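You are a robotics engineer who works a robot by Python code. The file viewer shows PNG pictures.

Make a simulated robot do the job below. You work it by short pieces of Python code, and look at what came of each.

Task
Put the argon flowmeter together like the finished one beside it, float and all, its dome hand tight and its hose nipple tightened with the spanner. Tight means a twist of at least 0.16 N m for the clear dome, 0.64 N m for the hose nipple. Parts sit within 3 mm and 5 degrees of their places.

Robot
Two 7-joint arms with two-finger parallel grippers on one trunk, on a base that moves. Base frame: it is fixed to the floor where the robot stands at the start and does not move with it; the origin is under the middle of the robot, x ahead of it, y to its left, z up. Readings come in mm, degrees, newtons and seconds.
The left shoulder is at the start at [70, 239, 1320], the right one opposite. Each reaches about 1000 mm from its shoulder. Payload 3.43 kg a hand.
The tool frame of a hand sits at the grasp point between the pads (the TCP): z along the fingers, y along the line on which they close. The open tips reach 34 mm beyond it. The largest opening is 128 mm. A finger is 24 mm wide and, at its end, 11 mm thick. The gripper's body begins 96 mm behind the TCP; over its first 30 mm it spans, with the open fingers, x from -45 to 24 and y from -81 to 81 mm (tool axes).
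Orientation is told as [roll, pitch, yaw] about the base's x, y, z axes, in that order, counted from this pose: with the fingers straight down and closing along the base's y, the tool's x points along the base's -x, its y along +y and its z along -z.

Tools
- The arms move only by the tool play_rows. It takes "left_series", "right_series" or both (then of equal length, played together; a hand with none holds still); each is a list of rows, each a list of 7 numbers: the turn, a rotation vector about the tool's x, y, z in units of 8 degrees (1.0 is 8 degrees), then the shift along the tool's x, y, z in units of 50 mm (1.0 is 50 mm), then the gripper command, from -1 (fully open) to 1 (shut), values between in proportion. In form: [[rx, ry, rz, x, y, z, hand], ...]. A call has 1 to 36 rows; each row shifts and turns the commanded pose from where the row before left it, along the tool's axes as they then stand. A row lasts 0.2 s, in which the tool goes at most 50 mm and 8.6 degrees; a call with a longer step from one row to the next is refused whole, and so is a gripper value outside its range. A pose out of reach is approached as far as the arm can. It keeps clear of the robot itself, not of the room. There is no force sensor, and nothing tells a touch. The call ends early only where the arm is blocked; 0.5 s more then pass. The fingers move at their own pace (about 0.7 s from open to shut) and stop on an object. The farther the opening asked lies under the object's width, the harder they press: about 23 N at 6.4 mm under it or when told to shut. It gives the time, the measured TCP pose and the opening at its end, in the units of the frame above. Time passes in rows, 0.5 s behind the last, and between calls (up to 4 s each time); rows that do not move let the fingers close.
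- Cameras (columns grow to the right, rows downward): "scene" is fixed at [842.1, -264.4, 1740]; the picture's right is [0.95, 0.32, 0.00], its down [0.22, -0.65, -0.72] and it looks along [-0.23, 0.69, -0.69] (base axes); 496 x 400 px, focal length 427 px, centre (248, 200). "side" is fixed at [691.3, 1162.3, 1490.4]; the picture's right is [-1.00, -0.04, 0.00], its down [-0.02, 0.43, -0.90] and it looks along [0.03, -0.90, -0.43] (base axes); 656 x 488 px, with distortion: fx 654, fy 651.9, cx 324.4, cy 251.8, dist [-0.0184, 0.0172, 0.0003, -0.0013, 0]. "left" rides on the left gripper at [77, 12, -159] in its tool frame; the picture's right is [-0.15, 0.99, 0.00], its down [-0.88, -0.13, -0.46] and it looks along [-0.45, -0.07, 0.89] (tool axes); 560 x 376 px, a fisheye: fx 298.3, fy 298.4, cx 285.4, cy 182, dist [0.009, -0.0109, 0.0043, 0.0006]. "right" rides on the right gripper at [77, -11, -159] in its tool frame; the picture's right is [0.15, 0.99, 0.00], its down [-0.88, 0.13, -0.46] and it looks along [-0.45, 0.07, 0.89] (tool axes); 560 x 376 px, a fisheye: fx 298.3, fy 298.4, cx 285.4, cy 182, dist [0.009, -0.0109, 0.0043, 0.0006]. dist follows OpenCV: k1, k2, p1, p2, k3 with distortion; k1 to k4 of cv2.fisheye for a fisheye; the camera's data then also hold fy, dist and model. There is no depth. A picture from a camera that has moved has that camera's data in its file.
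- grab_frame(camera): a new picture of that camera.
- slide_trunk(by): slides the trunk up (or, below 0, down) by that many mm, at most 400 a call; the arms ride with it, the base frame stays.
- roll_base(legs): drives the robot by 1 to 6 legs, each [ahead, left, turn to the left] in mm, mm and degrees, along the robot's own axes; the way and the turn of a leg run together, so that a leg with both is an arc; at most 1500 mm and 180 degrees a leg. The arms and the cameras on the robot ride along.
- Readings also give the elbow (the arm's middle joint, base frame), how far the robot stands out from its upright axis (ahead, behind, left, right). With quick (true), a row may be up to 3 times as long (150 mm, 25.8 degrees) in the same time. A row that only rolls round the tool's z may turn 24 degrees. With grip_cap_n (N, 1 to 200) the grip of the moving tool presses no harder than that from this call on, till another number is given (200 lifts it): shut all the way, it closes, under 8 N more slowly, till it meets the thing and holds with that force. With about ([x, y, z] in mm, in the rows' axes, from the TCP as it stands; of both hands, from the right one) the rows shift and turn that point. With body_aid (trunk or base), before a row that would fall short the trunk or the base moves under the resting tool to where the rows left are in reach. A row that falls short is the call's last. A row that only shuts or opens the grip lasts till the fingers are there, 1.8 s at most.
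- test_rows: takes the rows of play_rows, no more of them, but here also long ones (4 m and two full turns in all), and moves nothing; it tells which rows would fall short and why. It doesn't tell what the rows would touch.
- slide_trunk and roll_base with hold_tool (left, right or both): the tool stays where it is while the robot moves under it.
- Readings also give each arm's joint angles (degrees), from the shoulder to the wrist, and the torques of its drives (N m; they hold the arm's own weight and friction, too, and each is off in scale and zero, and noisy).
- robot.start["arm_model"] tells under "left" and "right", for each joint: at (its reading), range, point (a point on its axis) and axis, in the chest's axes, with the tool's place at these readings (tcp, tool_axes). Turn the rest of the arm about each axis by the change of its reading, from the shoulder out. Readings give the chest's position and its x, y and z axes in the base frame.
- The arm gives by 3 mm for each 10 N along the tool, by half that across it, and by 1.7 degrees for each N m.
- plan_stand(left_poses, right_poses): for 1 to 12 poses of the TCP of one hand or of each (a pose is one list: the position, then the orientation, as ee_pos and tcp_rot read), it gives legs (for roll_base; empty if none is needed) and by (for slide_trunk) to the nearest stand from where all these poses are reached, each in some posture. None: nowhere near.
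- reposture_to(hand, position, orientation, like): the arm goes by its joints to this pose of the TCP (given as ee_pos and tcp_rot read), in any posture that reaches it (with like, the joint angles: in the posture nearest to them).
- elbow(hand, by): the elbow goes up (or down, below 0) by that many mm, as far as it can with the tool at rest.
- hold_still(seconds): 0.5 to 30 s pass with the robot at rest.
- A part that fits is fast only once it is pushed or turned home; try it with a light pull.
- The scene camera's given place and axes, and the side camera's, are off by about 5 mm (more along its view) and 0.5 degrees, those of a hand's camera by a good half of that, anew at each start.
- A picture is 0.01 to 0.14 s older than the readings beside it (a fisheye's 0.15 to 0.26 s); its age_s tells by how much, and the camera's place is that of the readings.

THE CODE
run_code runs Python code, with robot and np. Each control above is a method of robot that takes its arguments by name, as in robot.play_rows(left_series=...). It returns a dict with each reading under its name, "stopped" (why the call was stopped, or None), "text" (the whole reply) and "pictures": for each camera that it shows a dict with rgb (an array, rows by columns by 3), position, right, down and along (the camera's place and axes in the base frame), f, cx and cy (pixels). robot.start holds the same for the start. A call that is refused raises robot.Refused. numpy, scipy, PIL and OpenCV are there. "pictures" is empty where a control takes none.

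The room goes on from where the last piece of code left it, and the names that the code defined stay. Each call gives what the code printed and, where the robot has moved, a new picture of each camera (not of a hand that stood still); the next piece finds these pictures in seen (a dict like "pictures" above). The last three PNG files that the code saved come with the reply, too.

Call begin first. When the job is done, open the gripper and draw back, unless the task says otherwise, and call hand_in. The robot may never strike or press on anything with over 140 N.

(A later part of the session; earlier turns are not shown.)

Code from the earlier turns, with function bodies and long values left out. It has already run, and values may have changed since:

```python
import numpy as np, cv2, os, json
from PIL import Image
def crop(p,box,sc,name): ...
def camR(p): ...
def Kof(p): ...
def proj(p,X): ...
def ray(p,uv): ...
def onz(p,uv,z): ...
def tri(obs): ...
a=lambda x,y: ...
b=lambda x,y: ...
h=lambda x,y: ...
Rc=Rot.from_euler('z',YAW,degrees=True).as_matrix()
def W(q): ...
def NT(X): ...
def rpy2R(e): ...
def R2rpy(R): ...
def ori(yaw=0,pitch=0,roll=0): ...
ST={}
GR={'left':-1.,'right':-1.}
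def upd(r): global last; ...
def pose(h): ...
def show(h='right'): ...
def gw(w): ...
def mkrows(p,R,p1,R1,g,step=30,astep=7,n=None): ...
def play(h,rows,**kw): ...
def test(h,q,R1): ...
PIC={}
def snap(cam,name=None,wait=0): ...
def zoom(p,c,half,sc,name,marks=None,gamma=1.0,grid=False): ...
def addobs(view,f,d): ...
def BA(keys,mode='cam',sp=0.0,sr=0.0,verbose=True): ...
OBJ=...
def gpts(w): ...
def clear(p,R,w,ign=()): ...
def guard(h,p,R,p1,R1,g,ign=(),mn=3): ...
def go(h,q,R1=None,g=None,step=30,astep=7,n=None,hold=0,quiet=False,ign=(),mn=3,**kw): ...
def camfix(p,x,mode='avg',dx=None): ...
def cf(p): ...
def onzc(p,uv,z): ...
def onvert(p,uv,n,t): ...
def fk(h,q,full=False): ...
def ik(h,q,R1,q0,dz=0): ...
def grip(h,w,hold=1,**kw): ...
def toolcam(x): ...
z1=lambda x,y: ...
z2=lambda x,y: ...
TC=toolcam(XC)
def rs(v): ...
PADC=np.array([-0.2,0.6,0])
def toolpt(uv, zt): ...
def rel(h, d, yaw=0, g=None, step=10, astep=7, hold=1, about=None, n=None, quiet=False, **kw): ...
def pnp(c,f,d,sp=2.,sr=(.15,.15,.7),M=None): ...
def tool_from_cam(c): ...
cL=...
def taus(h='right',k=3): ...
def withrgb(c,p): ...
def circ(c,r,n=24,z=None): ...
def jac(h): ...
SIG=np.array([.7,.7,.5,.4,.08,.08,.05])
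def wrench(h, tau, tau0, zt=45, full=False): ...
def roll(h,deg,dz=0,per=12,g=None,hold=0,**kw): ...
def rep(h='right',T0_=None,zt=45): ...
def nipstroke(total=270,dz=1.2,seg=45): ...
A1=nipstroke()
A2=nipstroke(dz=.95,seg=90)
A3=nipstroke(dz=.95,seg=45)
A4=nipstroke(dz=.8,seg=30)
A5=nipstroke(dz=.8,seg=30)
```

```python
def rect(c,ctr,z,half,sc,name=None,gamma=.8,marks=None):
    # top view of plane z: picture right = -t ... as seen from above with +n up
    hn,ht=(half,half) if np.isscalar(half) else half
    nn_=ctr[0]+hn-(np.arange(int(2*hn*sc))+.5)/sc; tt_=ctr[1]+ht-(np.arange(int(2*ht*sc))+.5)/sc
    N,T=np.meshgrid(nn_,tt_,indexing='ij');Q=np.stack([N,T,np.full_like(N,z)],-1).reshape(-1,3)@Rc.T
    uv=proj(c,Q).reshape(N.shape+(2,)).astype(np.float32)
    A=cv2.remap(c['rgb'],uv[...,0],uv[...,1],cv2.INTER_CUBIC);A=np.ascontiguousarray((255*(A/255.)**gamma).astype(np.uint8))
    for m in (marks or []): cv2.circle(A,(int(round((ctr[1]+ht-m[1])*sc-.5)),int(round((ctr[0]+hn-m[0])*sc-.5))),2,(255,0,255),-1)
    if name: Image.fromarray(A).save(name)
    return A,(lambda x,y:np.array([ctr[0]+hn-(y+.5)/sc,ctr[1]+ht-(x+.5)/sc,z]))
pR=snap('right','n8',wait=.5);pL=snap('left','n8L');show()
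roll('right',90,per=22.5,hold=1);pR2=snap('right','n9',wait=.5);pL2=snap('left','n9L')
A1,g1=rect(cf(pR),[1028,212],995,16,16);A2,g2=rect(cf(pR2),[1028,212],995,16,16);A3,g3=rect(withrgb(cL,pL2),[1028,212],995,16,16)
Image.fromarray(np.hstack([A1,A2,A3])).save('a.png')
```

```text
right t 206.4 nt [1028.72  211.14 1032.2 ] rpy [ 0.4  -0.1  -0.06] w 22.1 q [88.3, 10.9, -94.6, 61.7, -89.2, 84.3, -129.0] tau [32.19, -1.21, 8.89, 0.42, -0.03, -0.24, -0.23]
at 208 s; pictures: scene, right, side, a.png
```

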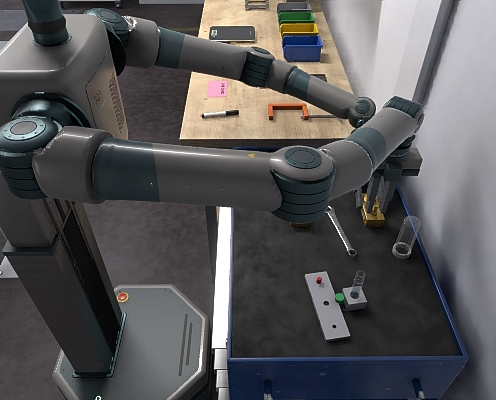

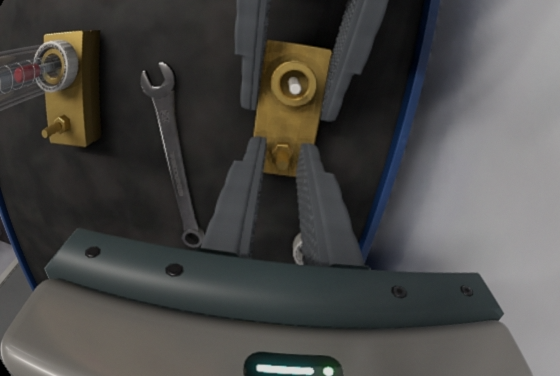

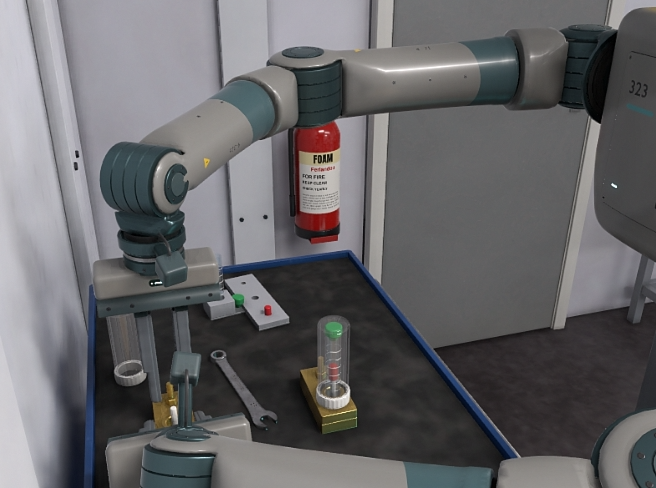

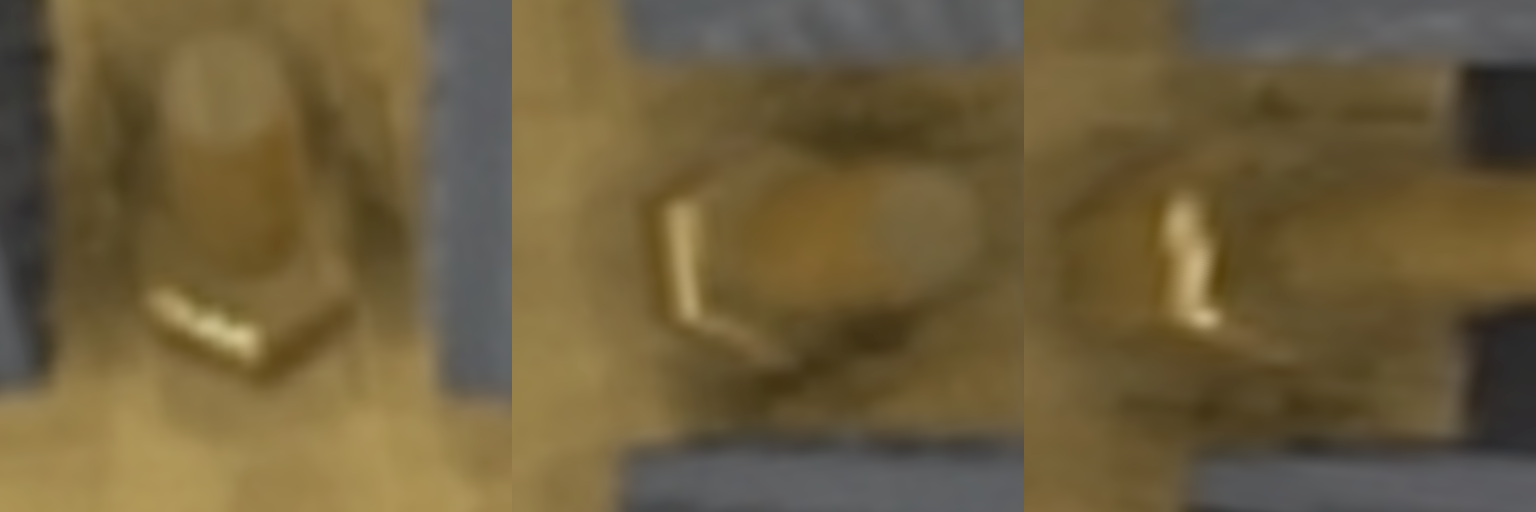

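```python
roll('right',-94,per=22.5,hold=0)
rel('right',[0,0,-8.5],step=3,quiet=True);rep(zt=30)
roll('right',2,hold=1);roll('right',-4,hold=0);roll('right',2,hold=1);T1=taus(k=3)[0].mean(0);print(T1)
grip('right',None);rep(T0_=T1,zt=30)
for i in range(12):
    roll('right',5,0.02,hold=1);rep(T0_=T1,zt=30)
    if ST['right_joint torques'][6]-T1[6]>0.16: break
```

```text
p [1028.   211.3 1023.8] rpy [ 0.3 -0.1  4. ] q7 -133.2 w 22.1 tau [32.24 -1.64  8.99 -0.03 -0.04 -0.32 -0.21] F [ 0.64  0.22 -1.38 -0.05]
[32.44 -1.04  9.22  0.17 -0.01 -0.23 -0.25]
p [1027.   211.  1023.3] rpy [-0.1 -0.2  4.1] q7 -133.1 w 11.5 tau [32.25 -2.06  9.03  1.03  0.37 -0.23 -0.24] F [-1.17  0.95 -0.18 -0.  ]
p [1028.3  211.8 1023.9] rpy [-0.1 -0.1 -0.5] q7 -128.6 w 12.4 tau [32.03 -0.76  9.11  0.26  0.29 -0.08 -0.08] F [-1.15  0.17 -0.14 -0.17]
at 216 s; pictures: scene, right, side
```

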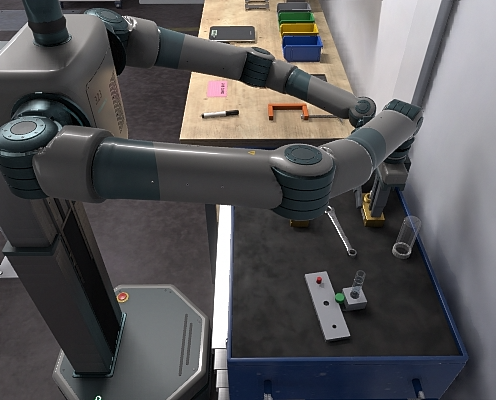

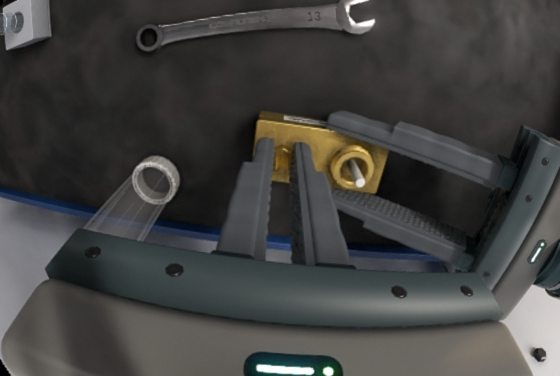

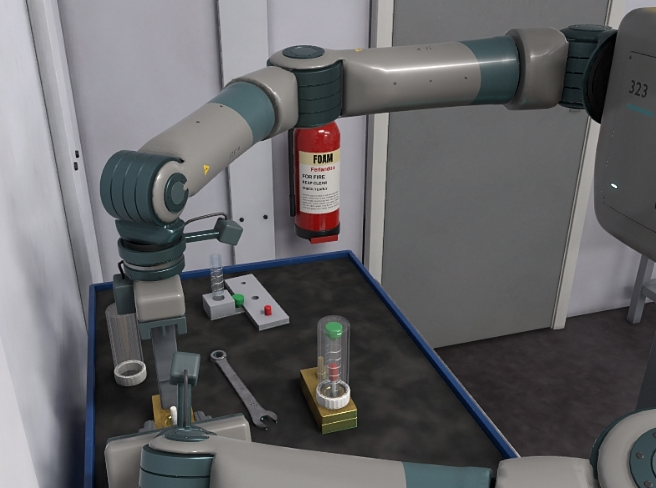

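```python
roll('right',-3,hold=0);grip('right',26)
rel('right',[0,0,40],step=15,quiet=True)
OBJ['nip']=('c',1028,212,4,1017);OBJ['hex']=('c',1028,212,8,996)
go('right',[1005,205,1068],ori(0,0),g=gw(70),hold=1)
pR=snap('right','hx1',wait=.5);pL=snap('left','hx1L')
go('right',[965,180,1030],ori(14,0),g=gw(100),hold=1)
p=snap('right','sp2',wait=.5)
A1,g1=rect(cf(pR),[1028,212],995,16,16);A3,g3=rect(withrgb(cL,pL),[1028,212],995,16,16)
Image.fromarray(np.hstack([A1,A3])).save('a.png')
_,g2=rect(cf(p),[935,178],965,(40,100),7,'b.png')
_,g4=rect(cf(PIC['sp1']),[935,178],965,(40,100),7,'c.png')
```

```text
right t 219.9 nt [1004.48  204.47 1069.2 ] rpy [ 0.   -0.1  -0.06] w 70.6 q [92.2, 14.2, -95.6, 70.0, -86.5, 85.6, -124.2] tau [31.29, 0.07, 9.9, -0.67, 0.07, -0.09, -0.31]
  clear 11.2 pin
right t 221.6 nt [ 964.1  180.4 1028.4] rpy [-0.1  -0.4  14.04] w 99.1 q [89.7, 20.1, -97.1, 82.1, -89.9, 82.5, -132.1] tau [30.23, -0.48, 10.4, 0.0, 0.07, -0.18, -0.3]
  clear 17.7 pin
at 222 s; pictures: scene, right, side, a.png, b.png, c.png
```

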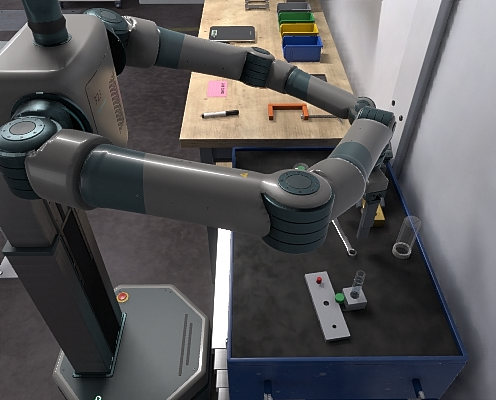

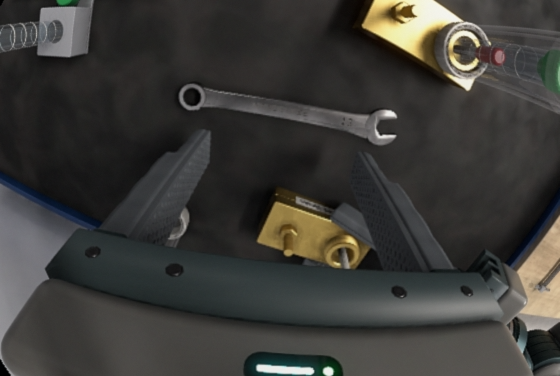

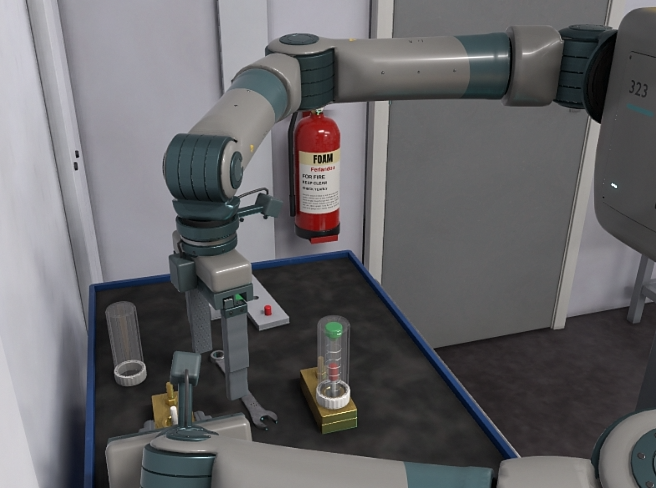

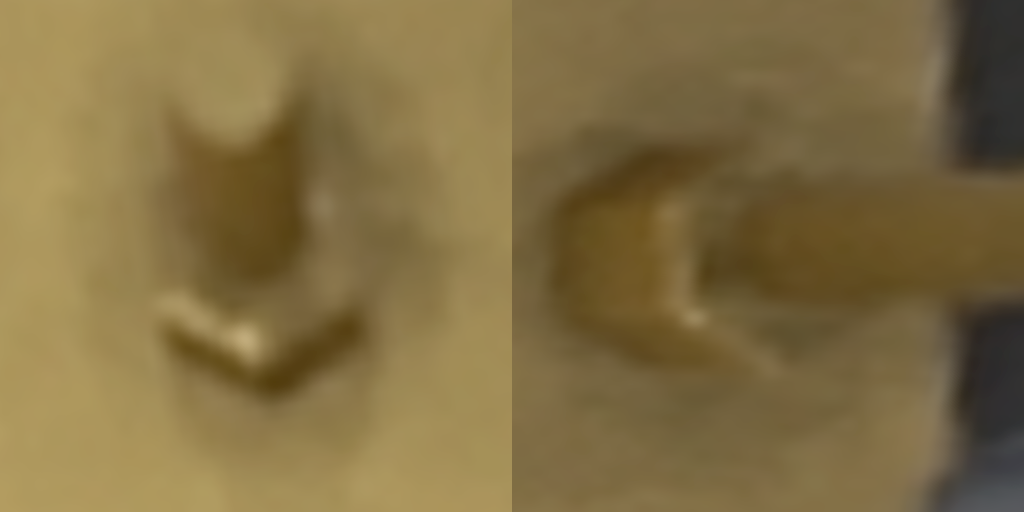

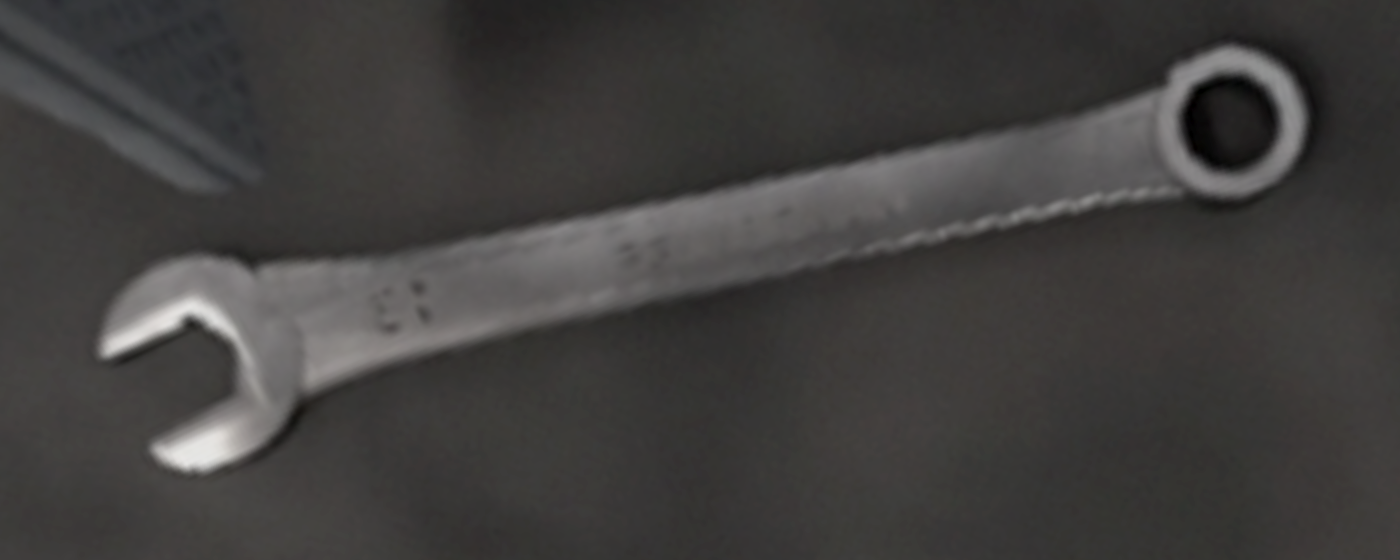

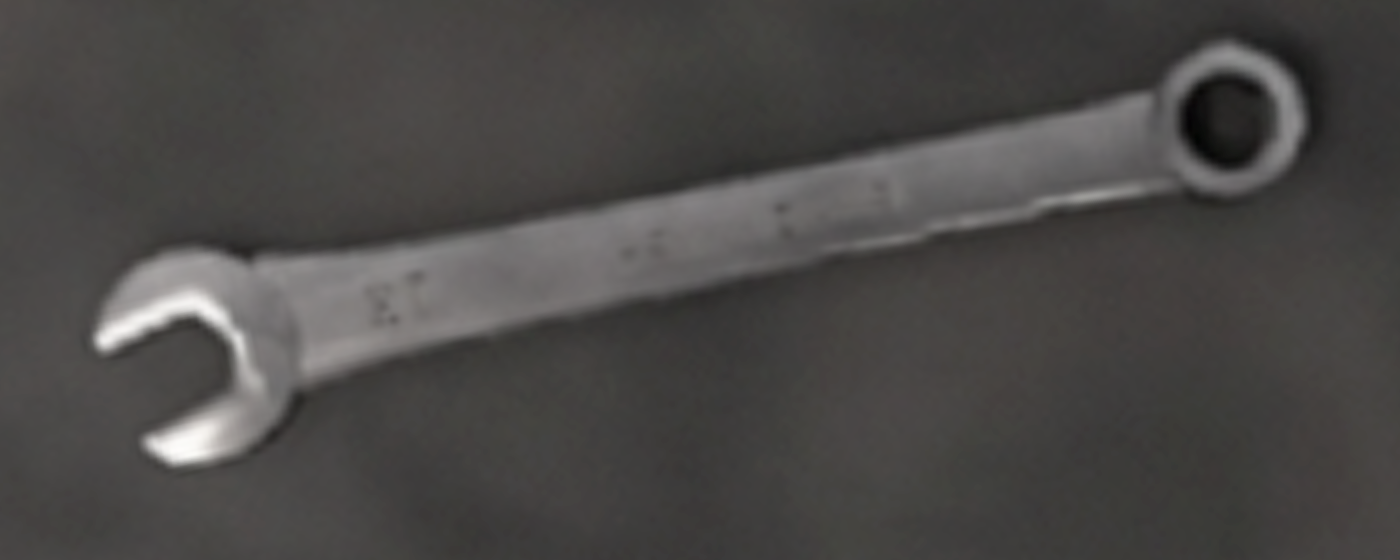

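```python
SP0=dict(grip=[942.2,169.2],yaw=-77.7)
go('right',[945,170,1075],ori(0,0),g=gw(36),quiet=True)
go('right',[942.2,169.2,1075],ori(-77.7,0),quiet=True)
go('right',[942.2,169.2,1004],ori(-77.7,0),hold=1,step=15)
p=snap('right','sp3',wait=.5);T1=taus(k=2)[0].mean(0)
def toolrect(p,zt,xr,yr,sc,name=None,gamma=.8,marks=None):
    xs=xr[1]-(np.arange(int((xr[1]-xr[0])*sc))+.5)/sc; ys=yr[0]+(np.arange(int((yr[1]-yr[0])*sc))+.5)/sc
    Y,Xx=np.meshgrid(ys,xs,indexing='ij')   # rows: tool y, columns: tool -x (a true top view)
    Q=np.stack([Xx,Y,np.full_like(Y,zt)],-1).reshape(-1,3)+PADC
    uv=proj(TC,Q).reshape(Y.shape+(2,)).astype(np.float32)[::-1]
    A=cv2.remap(p['rgb'],uv[...,0].copy(),uv[...,1].copy(),cv2.INTER_CUBIC);A=np.ascontiguousarray((255*(A/255.)**gamma).astype(np.uint8))
    for m in (marks or []): cv2.circle(A,(int(round((xr[1]-m[0])*sc-.5)),int(round((yr[1]-m[1])*sc-.5))),2,(255,0,255),-1)
    if name: Image.fromarray(A).save(name)
    return A,(lambda x,y:np.array([xr[1]-(x+.5)/sc,yr[1]-(y+.5)/sc]))
_,g=toolrect(p,1004-966,(-80,105),(-30,30),8,'a.png',marks=[(x,y) for x in range(-60,101,20) for y in(-7,0,7)])
```

```text
right t 227.9 nt [ 942.93  168.92 1004.2 ] rpy [  0.1   -0.1  -77.66] w 35.7 q [87.9, 22.6, -98.1, 87.1, -91.9, 80.8, -37.6] tau [29.18, -0.73, 10.4, 0.0, 0.06, -0.25, -0.3]
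  clear 9.0 mat
at 229 s; pictures: scene, right, side, a.png
```

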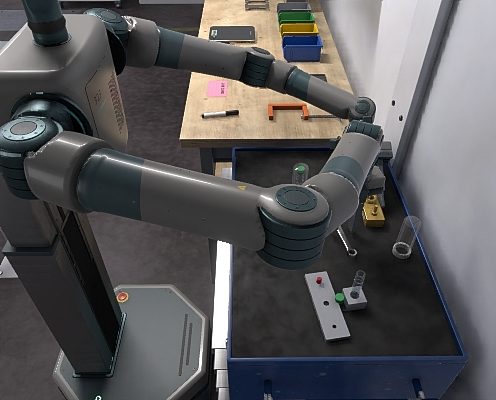

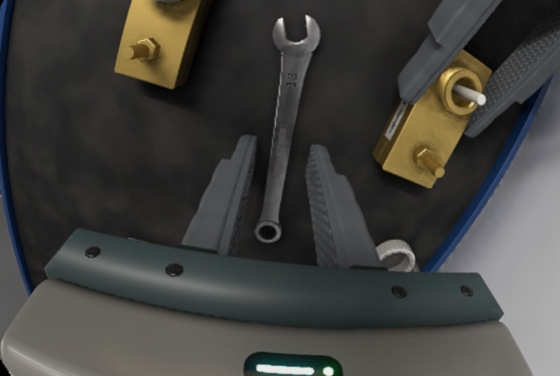

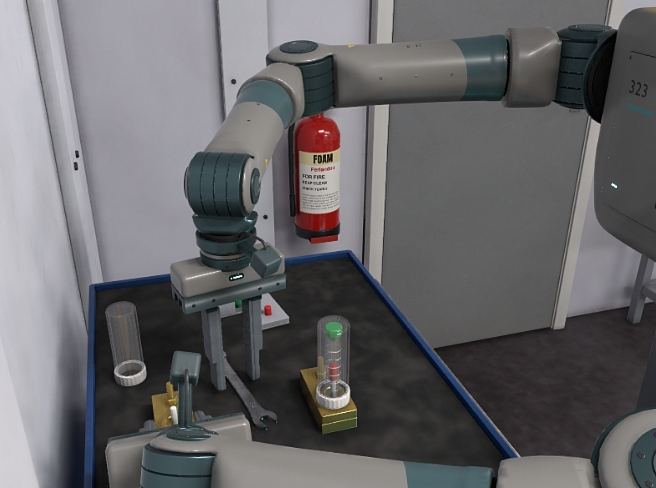

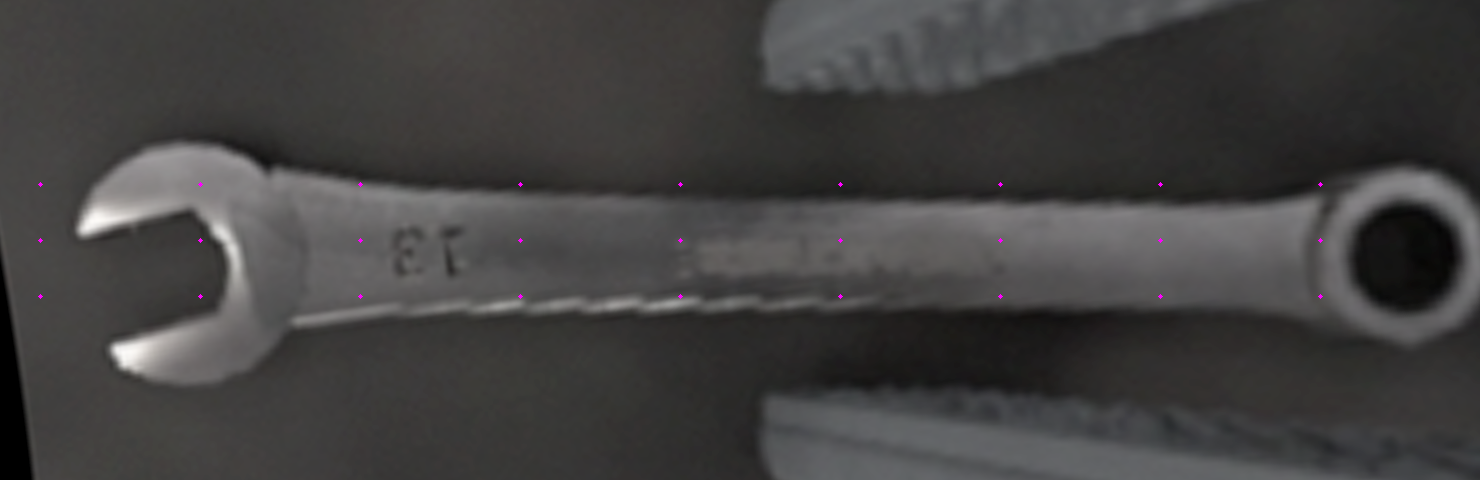

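```python
def trel(h,d,**kw):
    p,R=pose(h);return rel(h,NT(R@np.array(d,float)),**kw)
trel('right',[0,-1.7,0],g=gw(26),quiet=True)
rel('right',[0,0,-6],step=3,quiet=True);T1=taus(k=2)[0].mean(0);rep(T0_=T1,zt=34)
for i in range(8):
    rel('right',[0,0,-1],quiet=True);rep(T0_=T1,zt=34)
    if wrench('right',ST['right_joint torques'],T1,34)[2]<-2.5: break
```

```text
p [940.5 169.2 996.6] rpy [  0.1  -0.1 -77.7] q7 -37.4 w 25.8 tau [29.9  -0.77 10.56  0.1  -0.02 -0.26 -0.27] F [0.14 0.05 0.08 0.02]
p [941.7 169.8 996.6] rpy [  0.1  -0.1 -77.7] q7 -37.4 w 25.8 tau [29.47 -1.12 10.04  0.   -0.1  -0.36 -0.35] F [ 0.54  0.28 -1.25  0.1 ]
p [941.5 170.8 996.1] rpy [  0.1  -0.1 -77.7] q7 -37.4 w 25.8 tau [29.48 -1.29 10.26  0.33 -0.11 -0.37 -0.3 ] F [ 0.54  0.35 -0.99  0.06]
p [941.2 170.1 993.3] rpy [  0.1  -0.1 -77.7] q7 -37.3 w 25.8 tau [29.39 -0.22  9.71  0.68 -0.1  -0.31 -0.22] F [ 0.41  0.08 -1.57 -0.02]
p [941.1 170.  993.1] rpy [  0.1  -0.1 -77.7] q7 -37.3 w 25.8 tau [29.42 -0.55 10.52  0.35  0.05 -0.21 -0.26] F [-0.2   0.   -0.24  0.01]
p [941.3 169.9 992.9] rpy [  0.   -0.1 -77.7] q7 -37.4 w 25.6 tau [27.85 -1.7  10.33  0.15  0.01 -0.33 -0.31] F [ 0.11  0.47 -2.32  0.06]
p [941.3 169.9 992.9] rpy [  0.    0.  -77.7] q7 -37.5 w 25.6 tau [26.85 -1.36  8.92  0.25 -0.1  -0.59 -0.34] F [ 0.87  1.09 -5.61  0.09]
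at 235 s; pictures: scene, right, side
```

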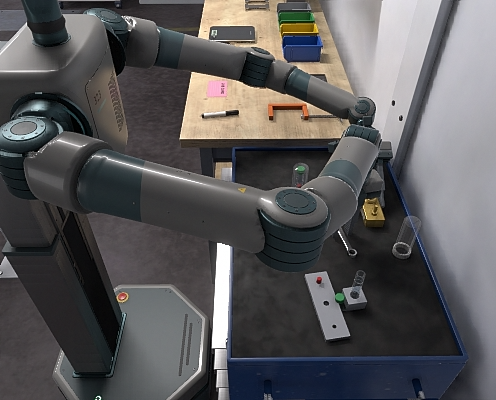

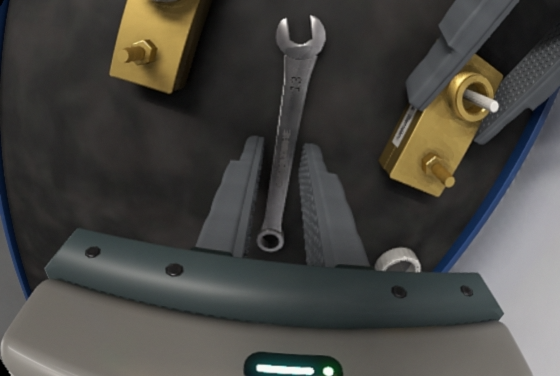

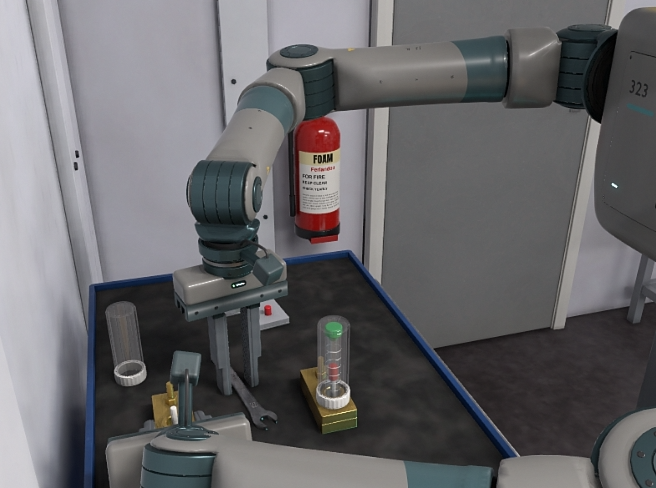

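```python
rel('right',[0,0,2.3],quiet=True);rep(T0_=T1,zt=34)
grip('right',None,grip_cap_n=7);grip('right',None,grip_cap_n=200);rep(T0_=T1,zt=34)
SP0['tcp']=NT(pose('right')[0]);p0=snap('right','sp4');pl0=snap('left','sp4L')
rel('right',[0,0,10],step=4,hold=0,quiet=True);rel('right',[0,0,40],step=12)
p=snap('right','sp5',wait=.5)
mk=[(x,y) for x in range(-60,101,20) for y in(-7,0,7)]
A1,g=toolrect(p0,27,(-80,105),(-30,30),8,None,marks=mk);A2,g=toolrect(p,27,(-80,105),(-30,30),8,None,marks=mk)
Image.fromarray(np.vstack([A1,A2])).save('a.png')
p=snap('left','sp5L')
```

```text
p [941.3 170.  992.9] rpy [  0.   -0.1 -77.7] q7 -37.4 w 25.4 tau [29.68 -0.95 10.14  0.83 -0.1  -0.47 -0.25] F [ 0.61  0.68 -1.08  0.01]
p [941.6 170.1 993.3] rpy [  0.   -0.1 -77.7] q7 -37.5 w 12.7 tau [29.44 -1.09 10.18  0.27 -0.01 -0.27 -0.24] F [ 0.1   0.14 -0.83 -0.01]
right t 241.2 nt [ 941.02  169.81 1043.5 ] rpy [  0.    -0.1  -77.66] w 12.7 q [90.7, 23.0, -96.3, 88.3, -89.5, 83.9, -37.1] tau [30.52, -1.25, 11.2, -0.06, 0.07, -0.15, -0.26]
at 242 s; pictures: scene, right, side, a.png
```

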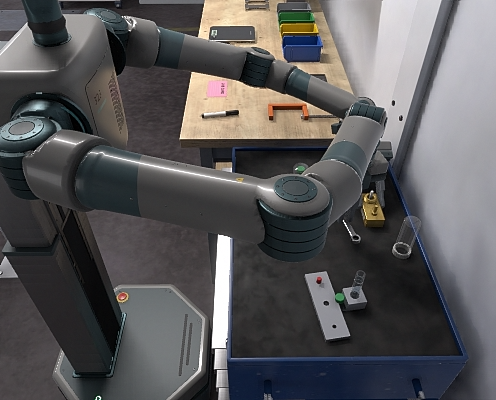

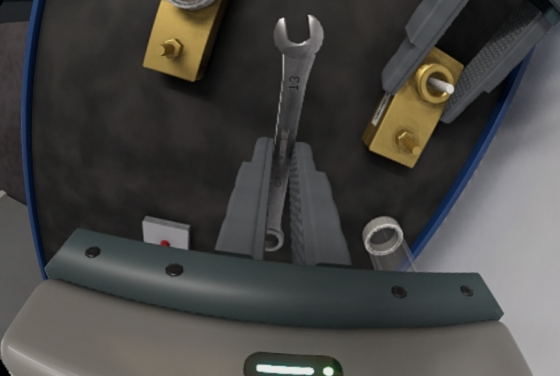

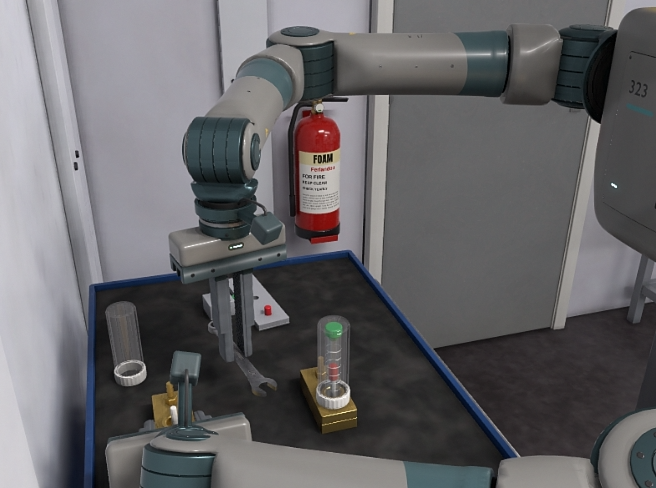

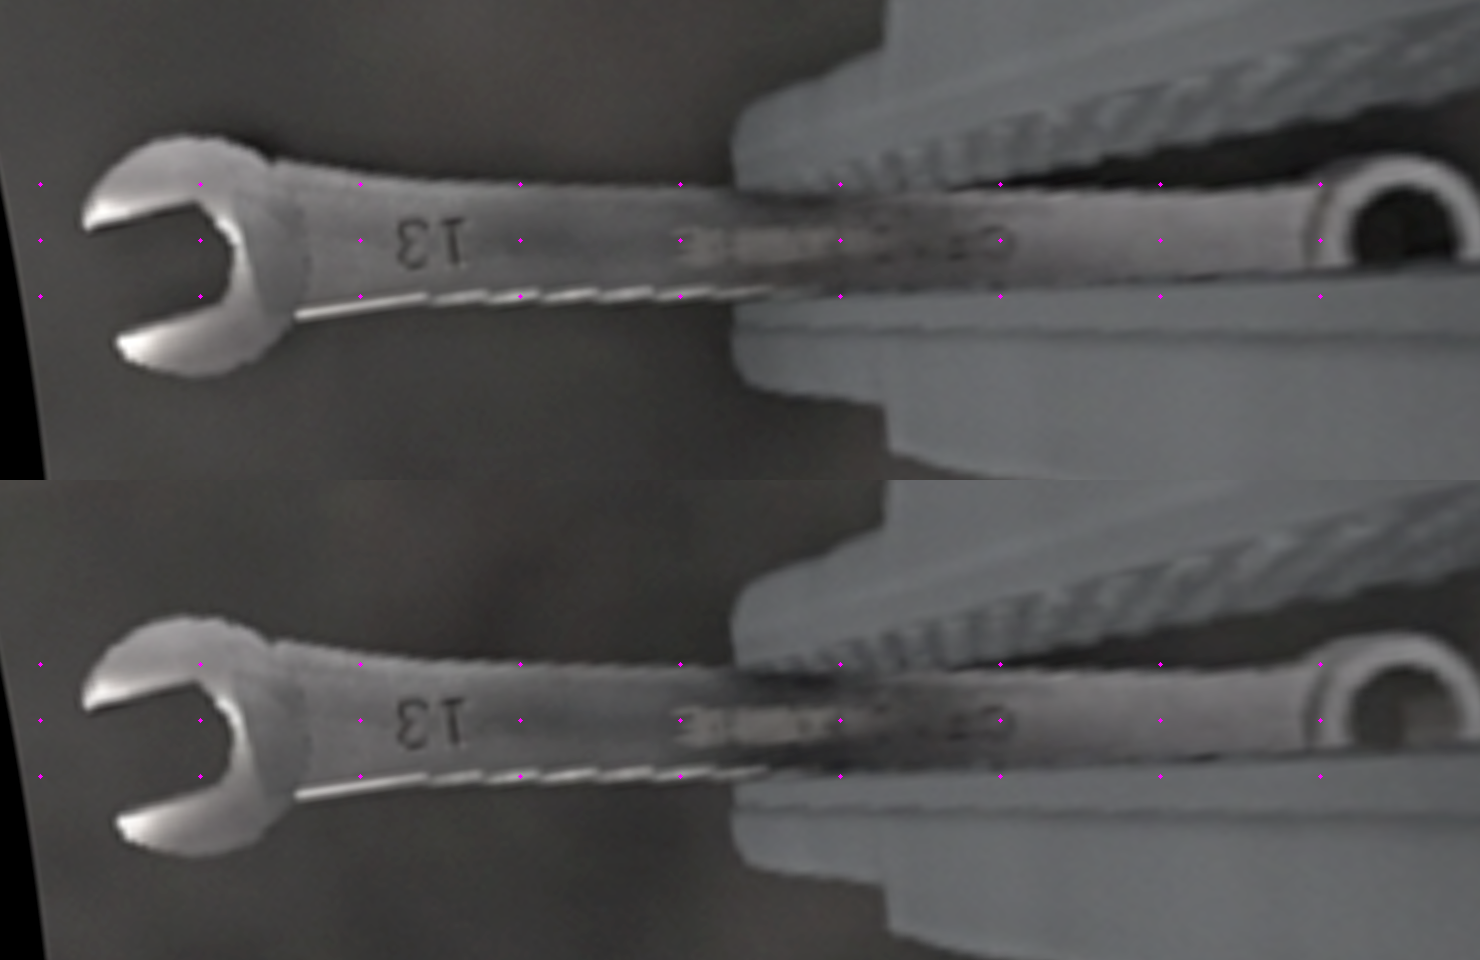

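```python
JAW=np.array([83.5,-3.2,0])+PADC;PORT=np.array([1028.2,211.8,0])
def sp_pose(alpha,back,z):
    R=ori(alpha-195.3,0);u=np.array([np.cos(np.radians(alpha)),np.sin(np.radians(alpha)),0])
    q=PORT-back*u-NT(R@JAW);q[2]=z;return q,R
q,R=sp_pose(63,25,1065);print(q)
go('right',[941,170,1065],ori(-77.7,0),quiet=True)
go('right',q,R,quiet=True)
q,R=sp_pose(63,22,1024)
go('right',q,R,hold=1,step=10)
p=snap('right','sp6',wait=.5);pl=snap('left','sp6L')
u=np.array([np.cos(np.radians(15.3)),-np.sin(np.radians(15.3))]);v=np.array([u[1],-u[0]])
mkj=[np.array([83.5,-3.2])+u*a+v*b for a in range(-5,40,5) for b in(-6.5,0,6.5)]
A2,g=toolrect(p,28,(60,125),(-35,25),14,'a.png',marks=mkj)
zoom(pl,(300,95),(60,45),9,'b.png',gamma=.8)
```

```text
[ 962.71  126.16 1065.  ]
right t 246.1 nt [ 963.83  127.96 1023.4 ] rpy [  -0.1     0.3  -132.36] w 12.7 q [88.4, 26.0, -96.8, 84.4, -90.8, 81.9, 10.9] tau [30.0, -0.48, 10.44, 0.0, -0.11, -0.36, -0.13]
  clear 29.0 mat
b.png origin 240 50 scale 9
at 247 s; pictures: scene, right, side, a.png, b.png
```

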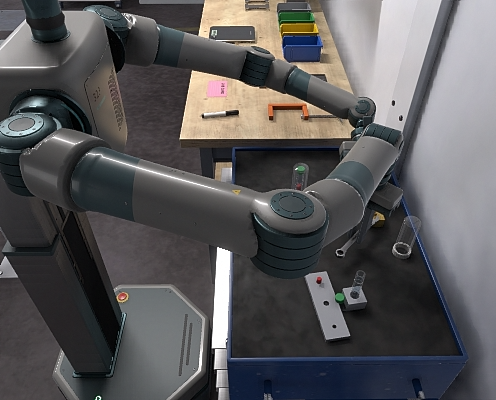

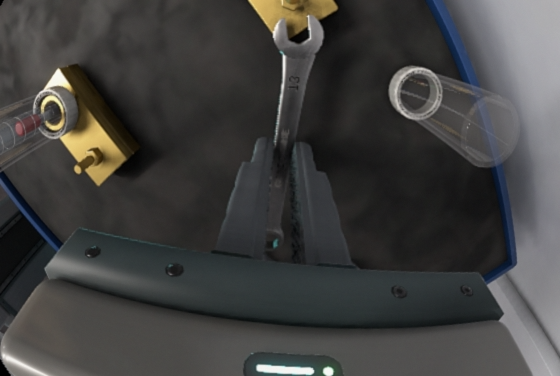

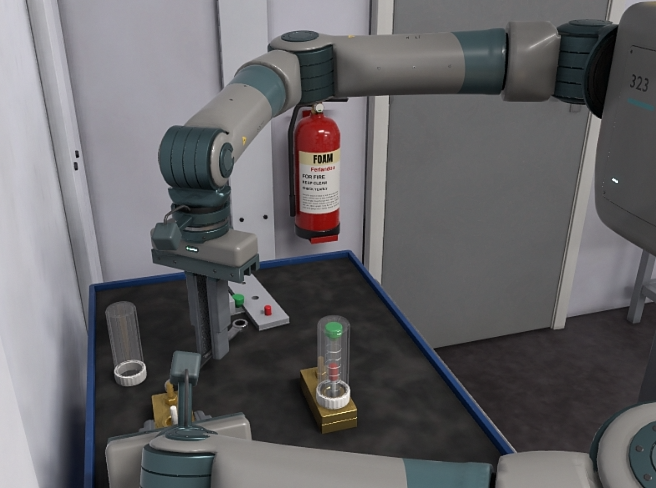

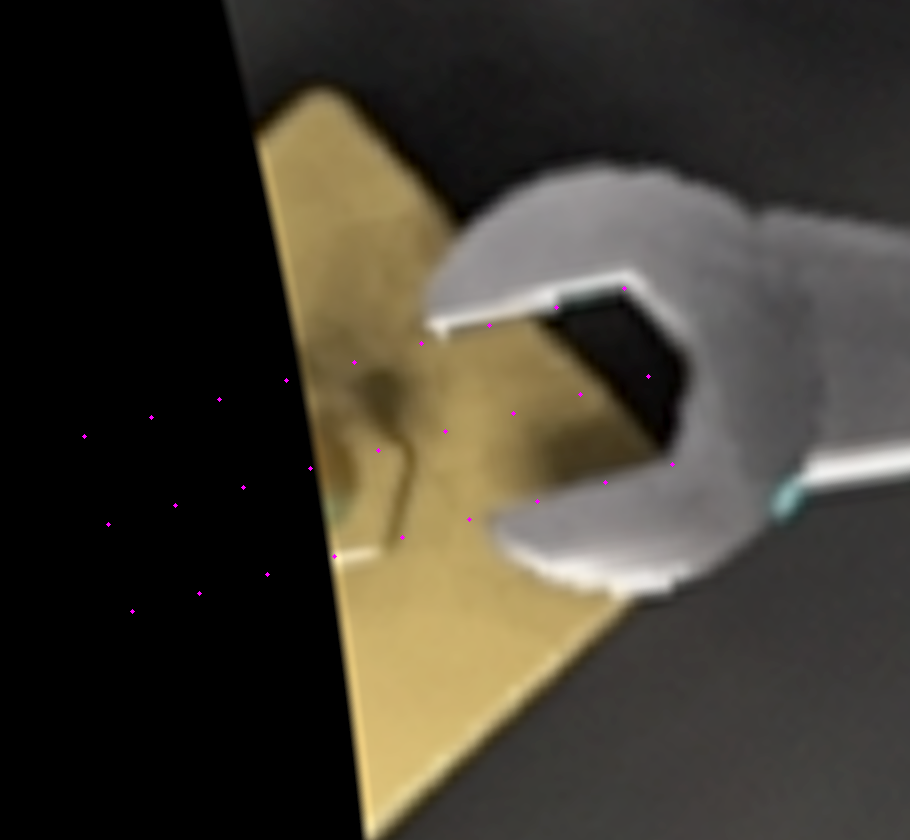

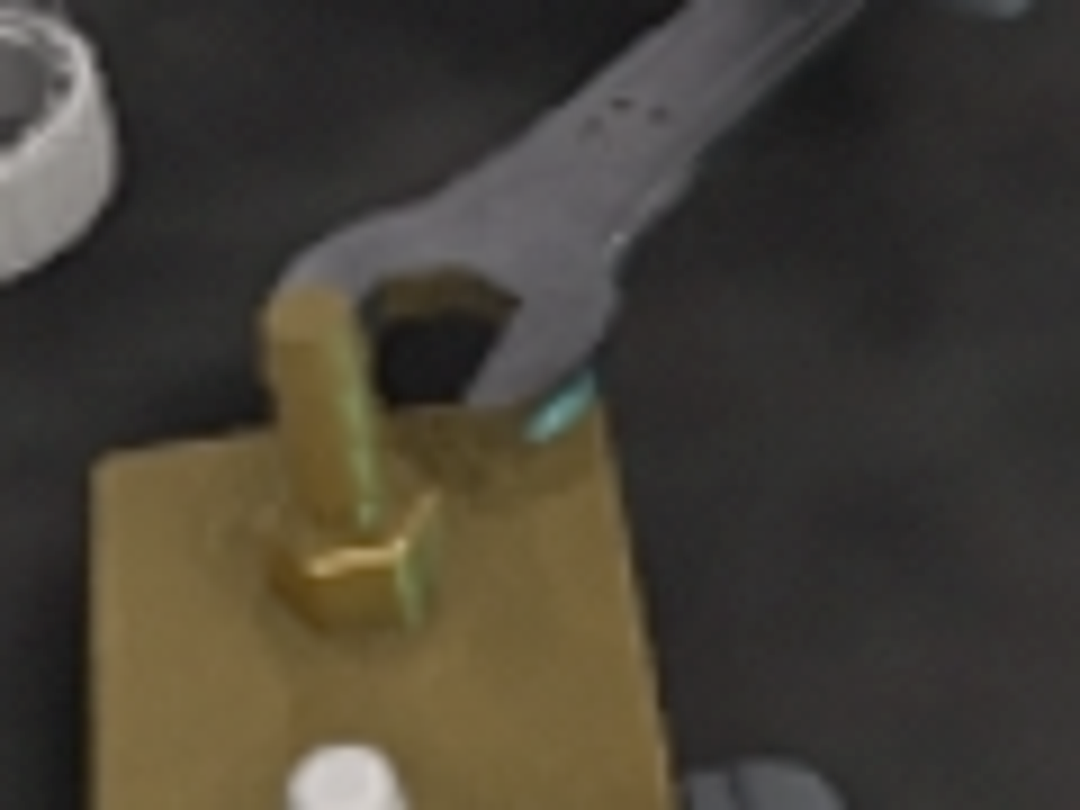

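```python
ua=np.array([np.cos(np.radians(63)),np.sin(np.radians(63)),0]);va=np.array([-ua[1],ua[0],0])
rel('right',ua*6+va*0.6+[0,0,-2.7],step=3,quiet=True);T1=taus(k=3)[0].mean(0);rep(T0_=T1,zt=30)
ims=[]
p=snap('right');ims.append(toolrect(p,26,(65,110),(-25,15),10,None,marks=mkj)[0])
for i in range(3):
    rel('right',ua*3,step=1.5,quiet=True);rep(T0_=T1,zt=30)
    p=snap('right');ims.append(toolrect(p,26,(65,110),(-25,15),10,None,marks=mkj)[0])
    if np.linalg.norm(wrench('right',ST['right_joint torques'],T1,30)[:2])>3: break
Image.fromarray(np.hstack(ims)).save('a.png')
pl=snap('left');zoom(pl,(290,100),(40,35),12,'b.png',gamma=.8)
```

```text
p [ 965.6  134.2 1022.2] rpy [  -0.1    0.3 -132.4] q7 11.1 w 12.7 tau [30.93 -0.84 10.99  0.27  0.04 -0.3  -0.25] F [-0.05 -0.01  0.44 -0.  ]
p [ 967.4  135.4 1021.3] rpy [  -0.1    0.3 -132.4] q7 10.9 w 12.7 tau [30.14 -1.22 10.69  0.09  0.01 -0.33 -0.27] F [ 0.12  0.07 -0.78  0.01]
p [ 969.1  139.9 1021.3] rpy [  -0.1    0.3 -132.4] q7 10.9 w 12.7 tau [30.42 -1.29 10.18 -0.09 -0.02 -0.34 -0.26] F [ 0.27 -0.   -1.14  0.  ]
p [ 971.2  141.9 1021. ] rpy [  -0.1    0.3 -132.4] q7 10.8 w 12.7 tau [31.05 -1.55 10.79  0.28  0.05 -0.23 -0.24] F [-0.23 -0.15  0.45 -0.01]
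b.png origin 250 65 scale 12
at 252 s; pictures: scene, right, side, a.png, b.png
```

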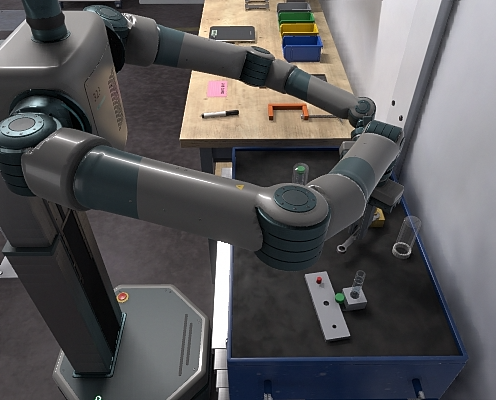

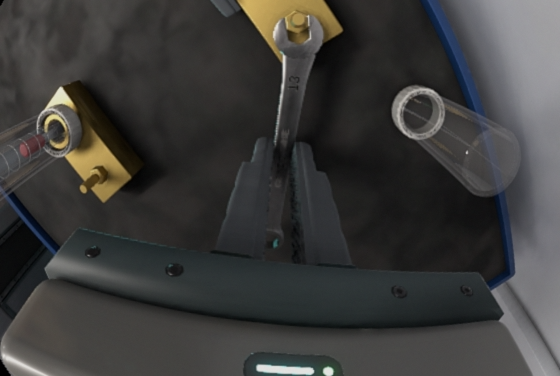

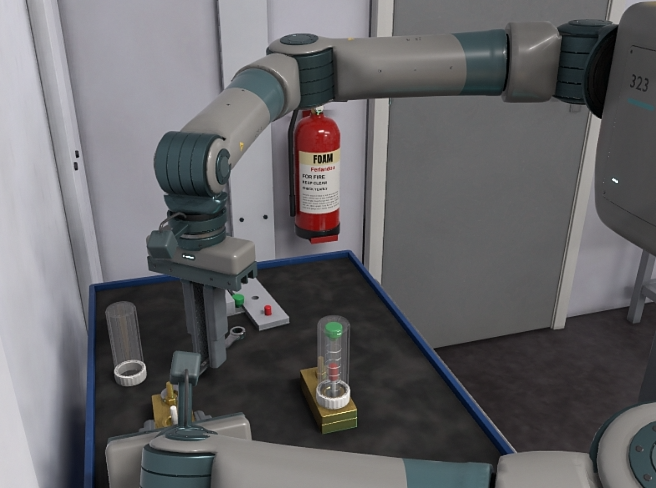

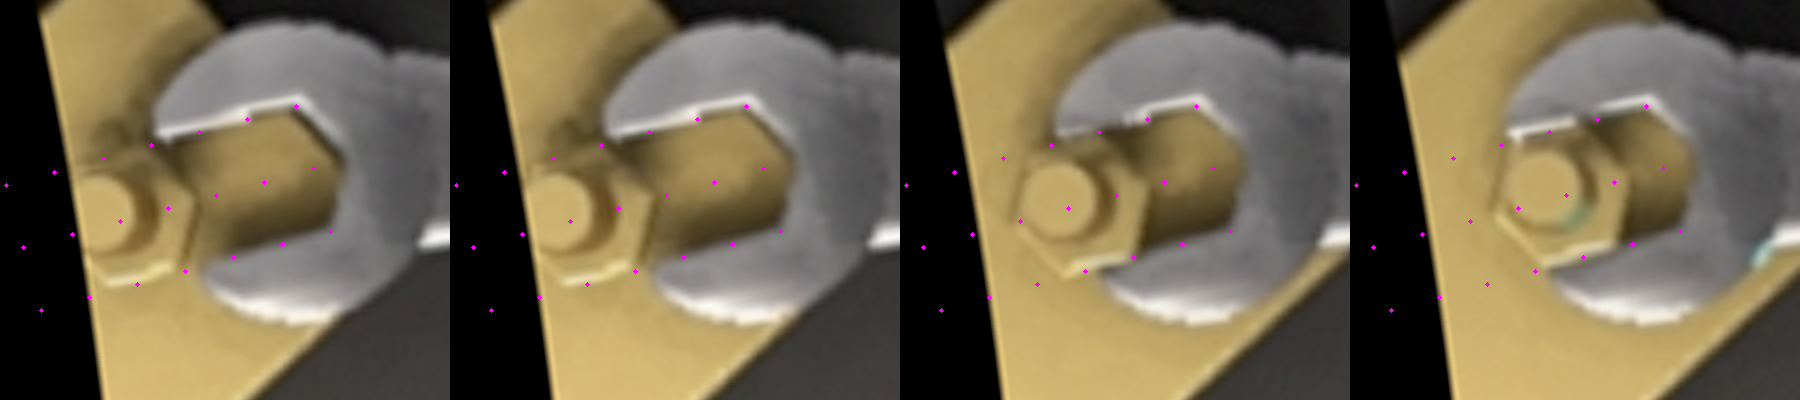

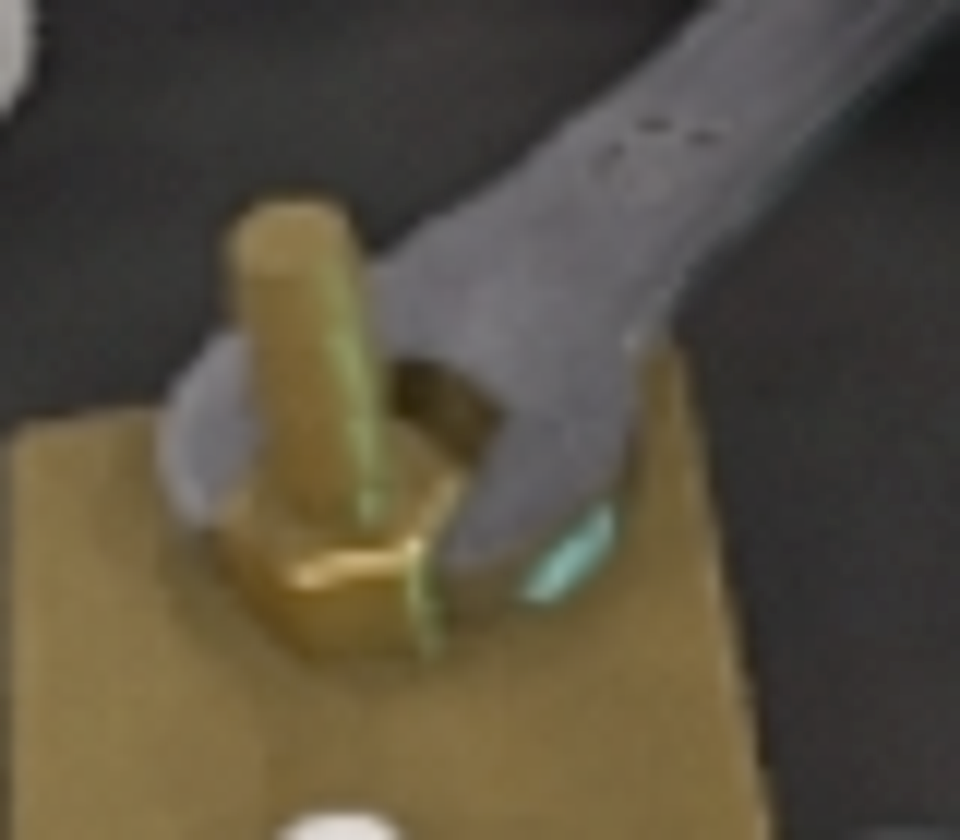

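```python
def wrenchQ(h,tau,tau0,qt,full=False):
    P,R,pts,axs=fk(h,ST[h+'_joint angles'],True);Q=P+R@np.array(qt,float)
    J=np.array([np.r_[NT(np.cross(axs[i],(Q-pts[i])/1000)),NT(axs[i])] for i in range(7)])
    J=J if full else J[:,[0,1,2,5]]
    return np.linalg.lstsq(J/SIG[:,None],(np.array(tau)-tau0)/SIG,rcond=None)[0]
rel('right',ua*5.6+[0,0,-0.3],step=1.5,quiet=True);rep(T0_=T1,zt=30)
TL=[];TR=[]
for i in range(3):
    upd(robot.hold_still(seconds=.5));TL.append(ST['left_joint torques']);TR.append(ST['right_joint torques'])
TL0=np.mean(TL,0);print(TL0,np.mean(TR,0),T1)
JQ=JAW+[0,0,29]
def portL(): P,R=pose('left');return R.T@(W([1028,212,991])-P)
def swing(deg,ims=None):
    n=max(1,int(np.ceil(abs(deg)/1.0)))
    play('right',[[0,0,deg/n/8,0,0,0,GR['right']]]*n+[[0,0,0,0,0,0,GR['right']]],about=[float(JAW[0]),float(JAW[1]),0.])
    tr=[ST['right_joint torques']];tl=[ST['left_joint torques']]
    upd(robot.hold_still(seconds=.5));tr.append(ST['right_joint torques']);tl.append(ST['left_joint torques'])
    w=wrenchQ('right',np.mean(tr,0),T1,JQ);wl=wrenchQ('left',np.mean(tl,0),TL0,portL())
    print('yaw',R2rpy(Rc.T@pose('right')[1]).round(1),'w',ST['right_grip_width'],'R',w,'L',wl,'Lyaw',R2rpy(Rc.T@pose('left')[1]).round(1),ST['left_grip_width'])
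    if ims is not None:
        p=snap('right');ims.append(toolrect(p,26,(65,110),(-25,15),8,None,marks=mkj)[0])
    return w
ims=[toolrect(snap('right'),26,(65,110),(-25,15),8,None,marks=mkj)[0]];PIC['tightL0']=snap('left')
for i in range(4):
    w=swing(3,ims)
    if -w[3]>0.6: break
Image.fromarray(np.hstack(ims)).save('a.png')
```

```text
p [ 971.2  147.4 1021.2] rpy [   0.     0.2 -132.7] q7 11.0 w 12.7 tau [30.5  -1.73 10.4   0.42  0.04 -0.38 -0.37] F [ 0.05  0.32 -0.8   0.12]
[31.    3.75  8.82  3.05  0.36  0.14  0.03] [30.61 -1.67 10.42  0.75  0.19 -0.24 -0.34] [30.8  -0.99 10.75  0.47  0.02 -0.31 -0.25]
yaw [   0.     0.3 -135.3] w 12.7 R [-1.93  0.7  -0.41 -0.29] L [-0.78 -0.29 -0.11  0.17] Lyaw [ 0.1 60.  89.6] 43.8
yaw [   0.     0.1 -137.9] w 12.7 R [-0.58  2.4  -0.89 -0.32] L [-0.26 -1.19 -0.08  0.25] Lyaw [ 0.3 59.8 89.6] 44.0
yaw [   0.     0.1 -140.8] w 12.7 R [-1.07  2.79 -0.85 -0.41] L [-0.92 -1.54 -0.25  0.45] Lyaw [ 0.2 59.7 89.2] 44.0
yaw [  -0.2   -0.2 -143.3] w 12.7 R [-1.31  2.73 -0.3  -0.58] L [-0.68 -2.44 -0.13  0.52] Lyaw [ 0.2 59.7 89.2] 44.0
at 261 s; pictures: scene, right, side, a.png
```

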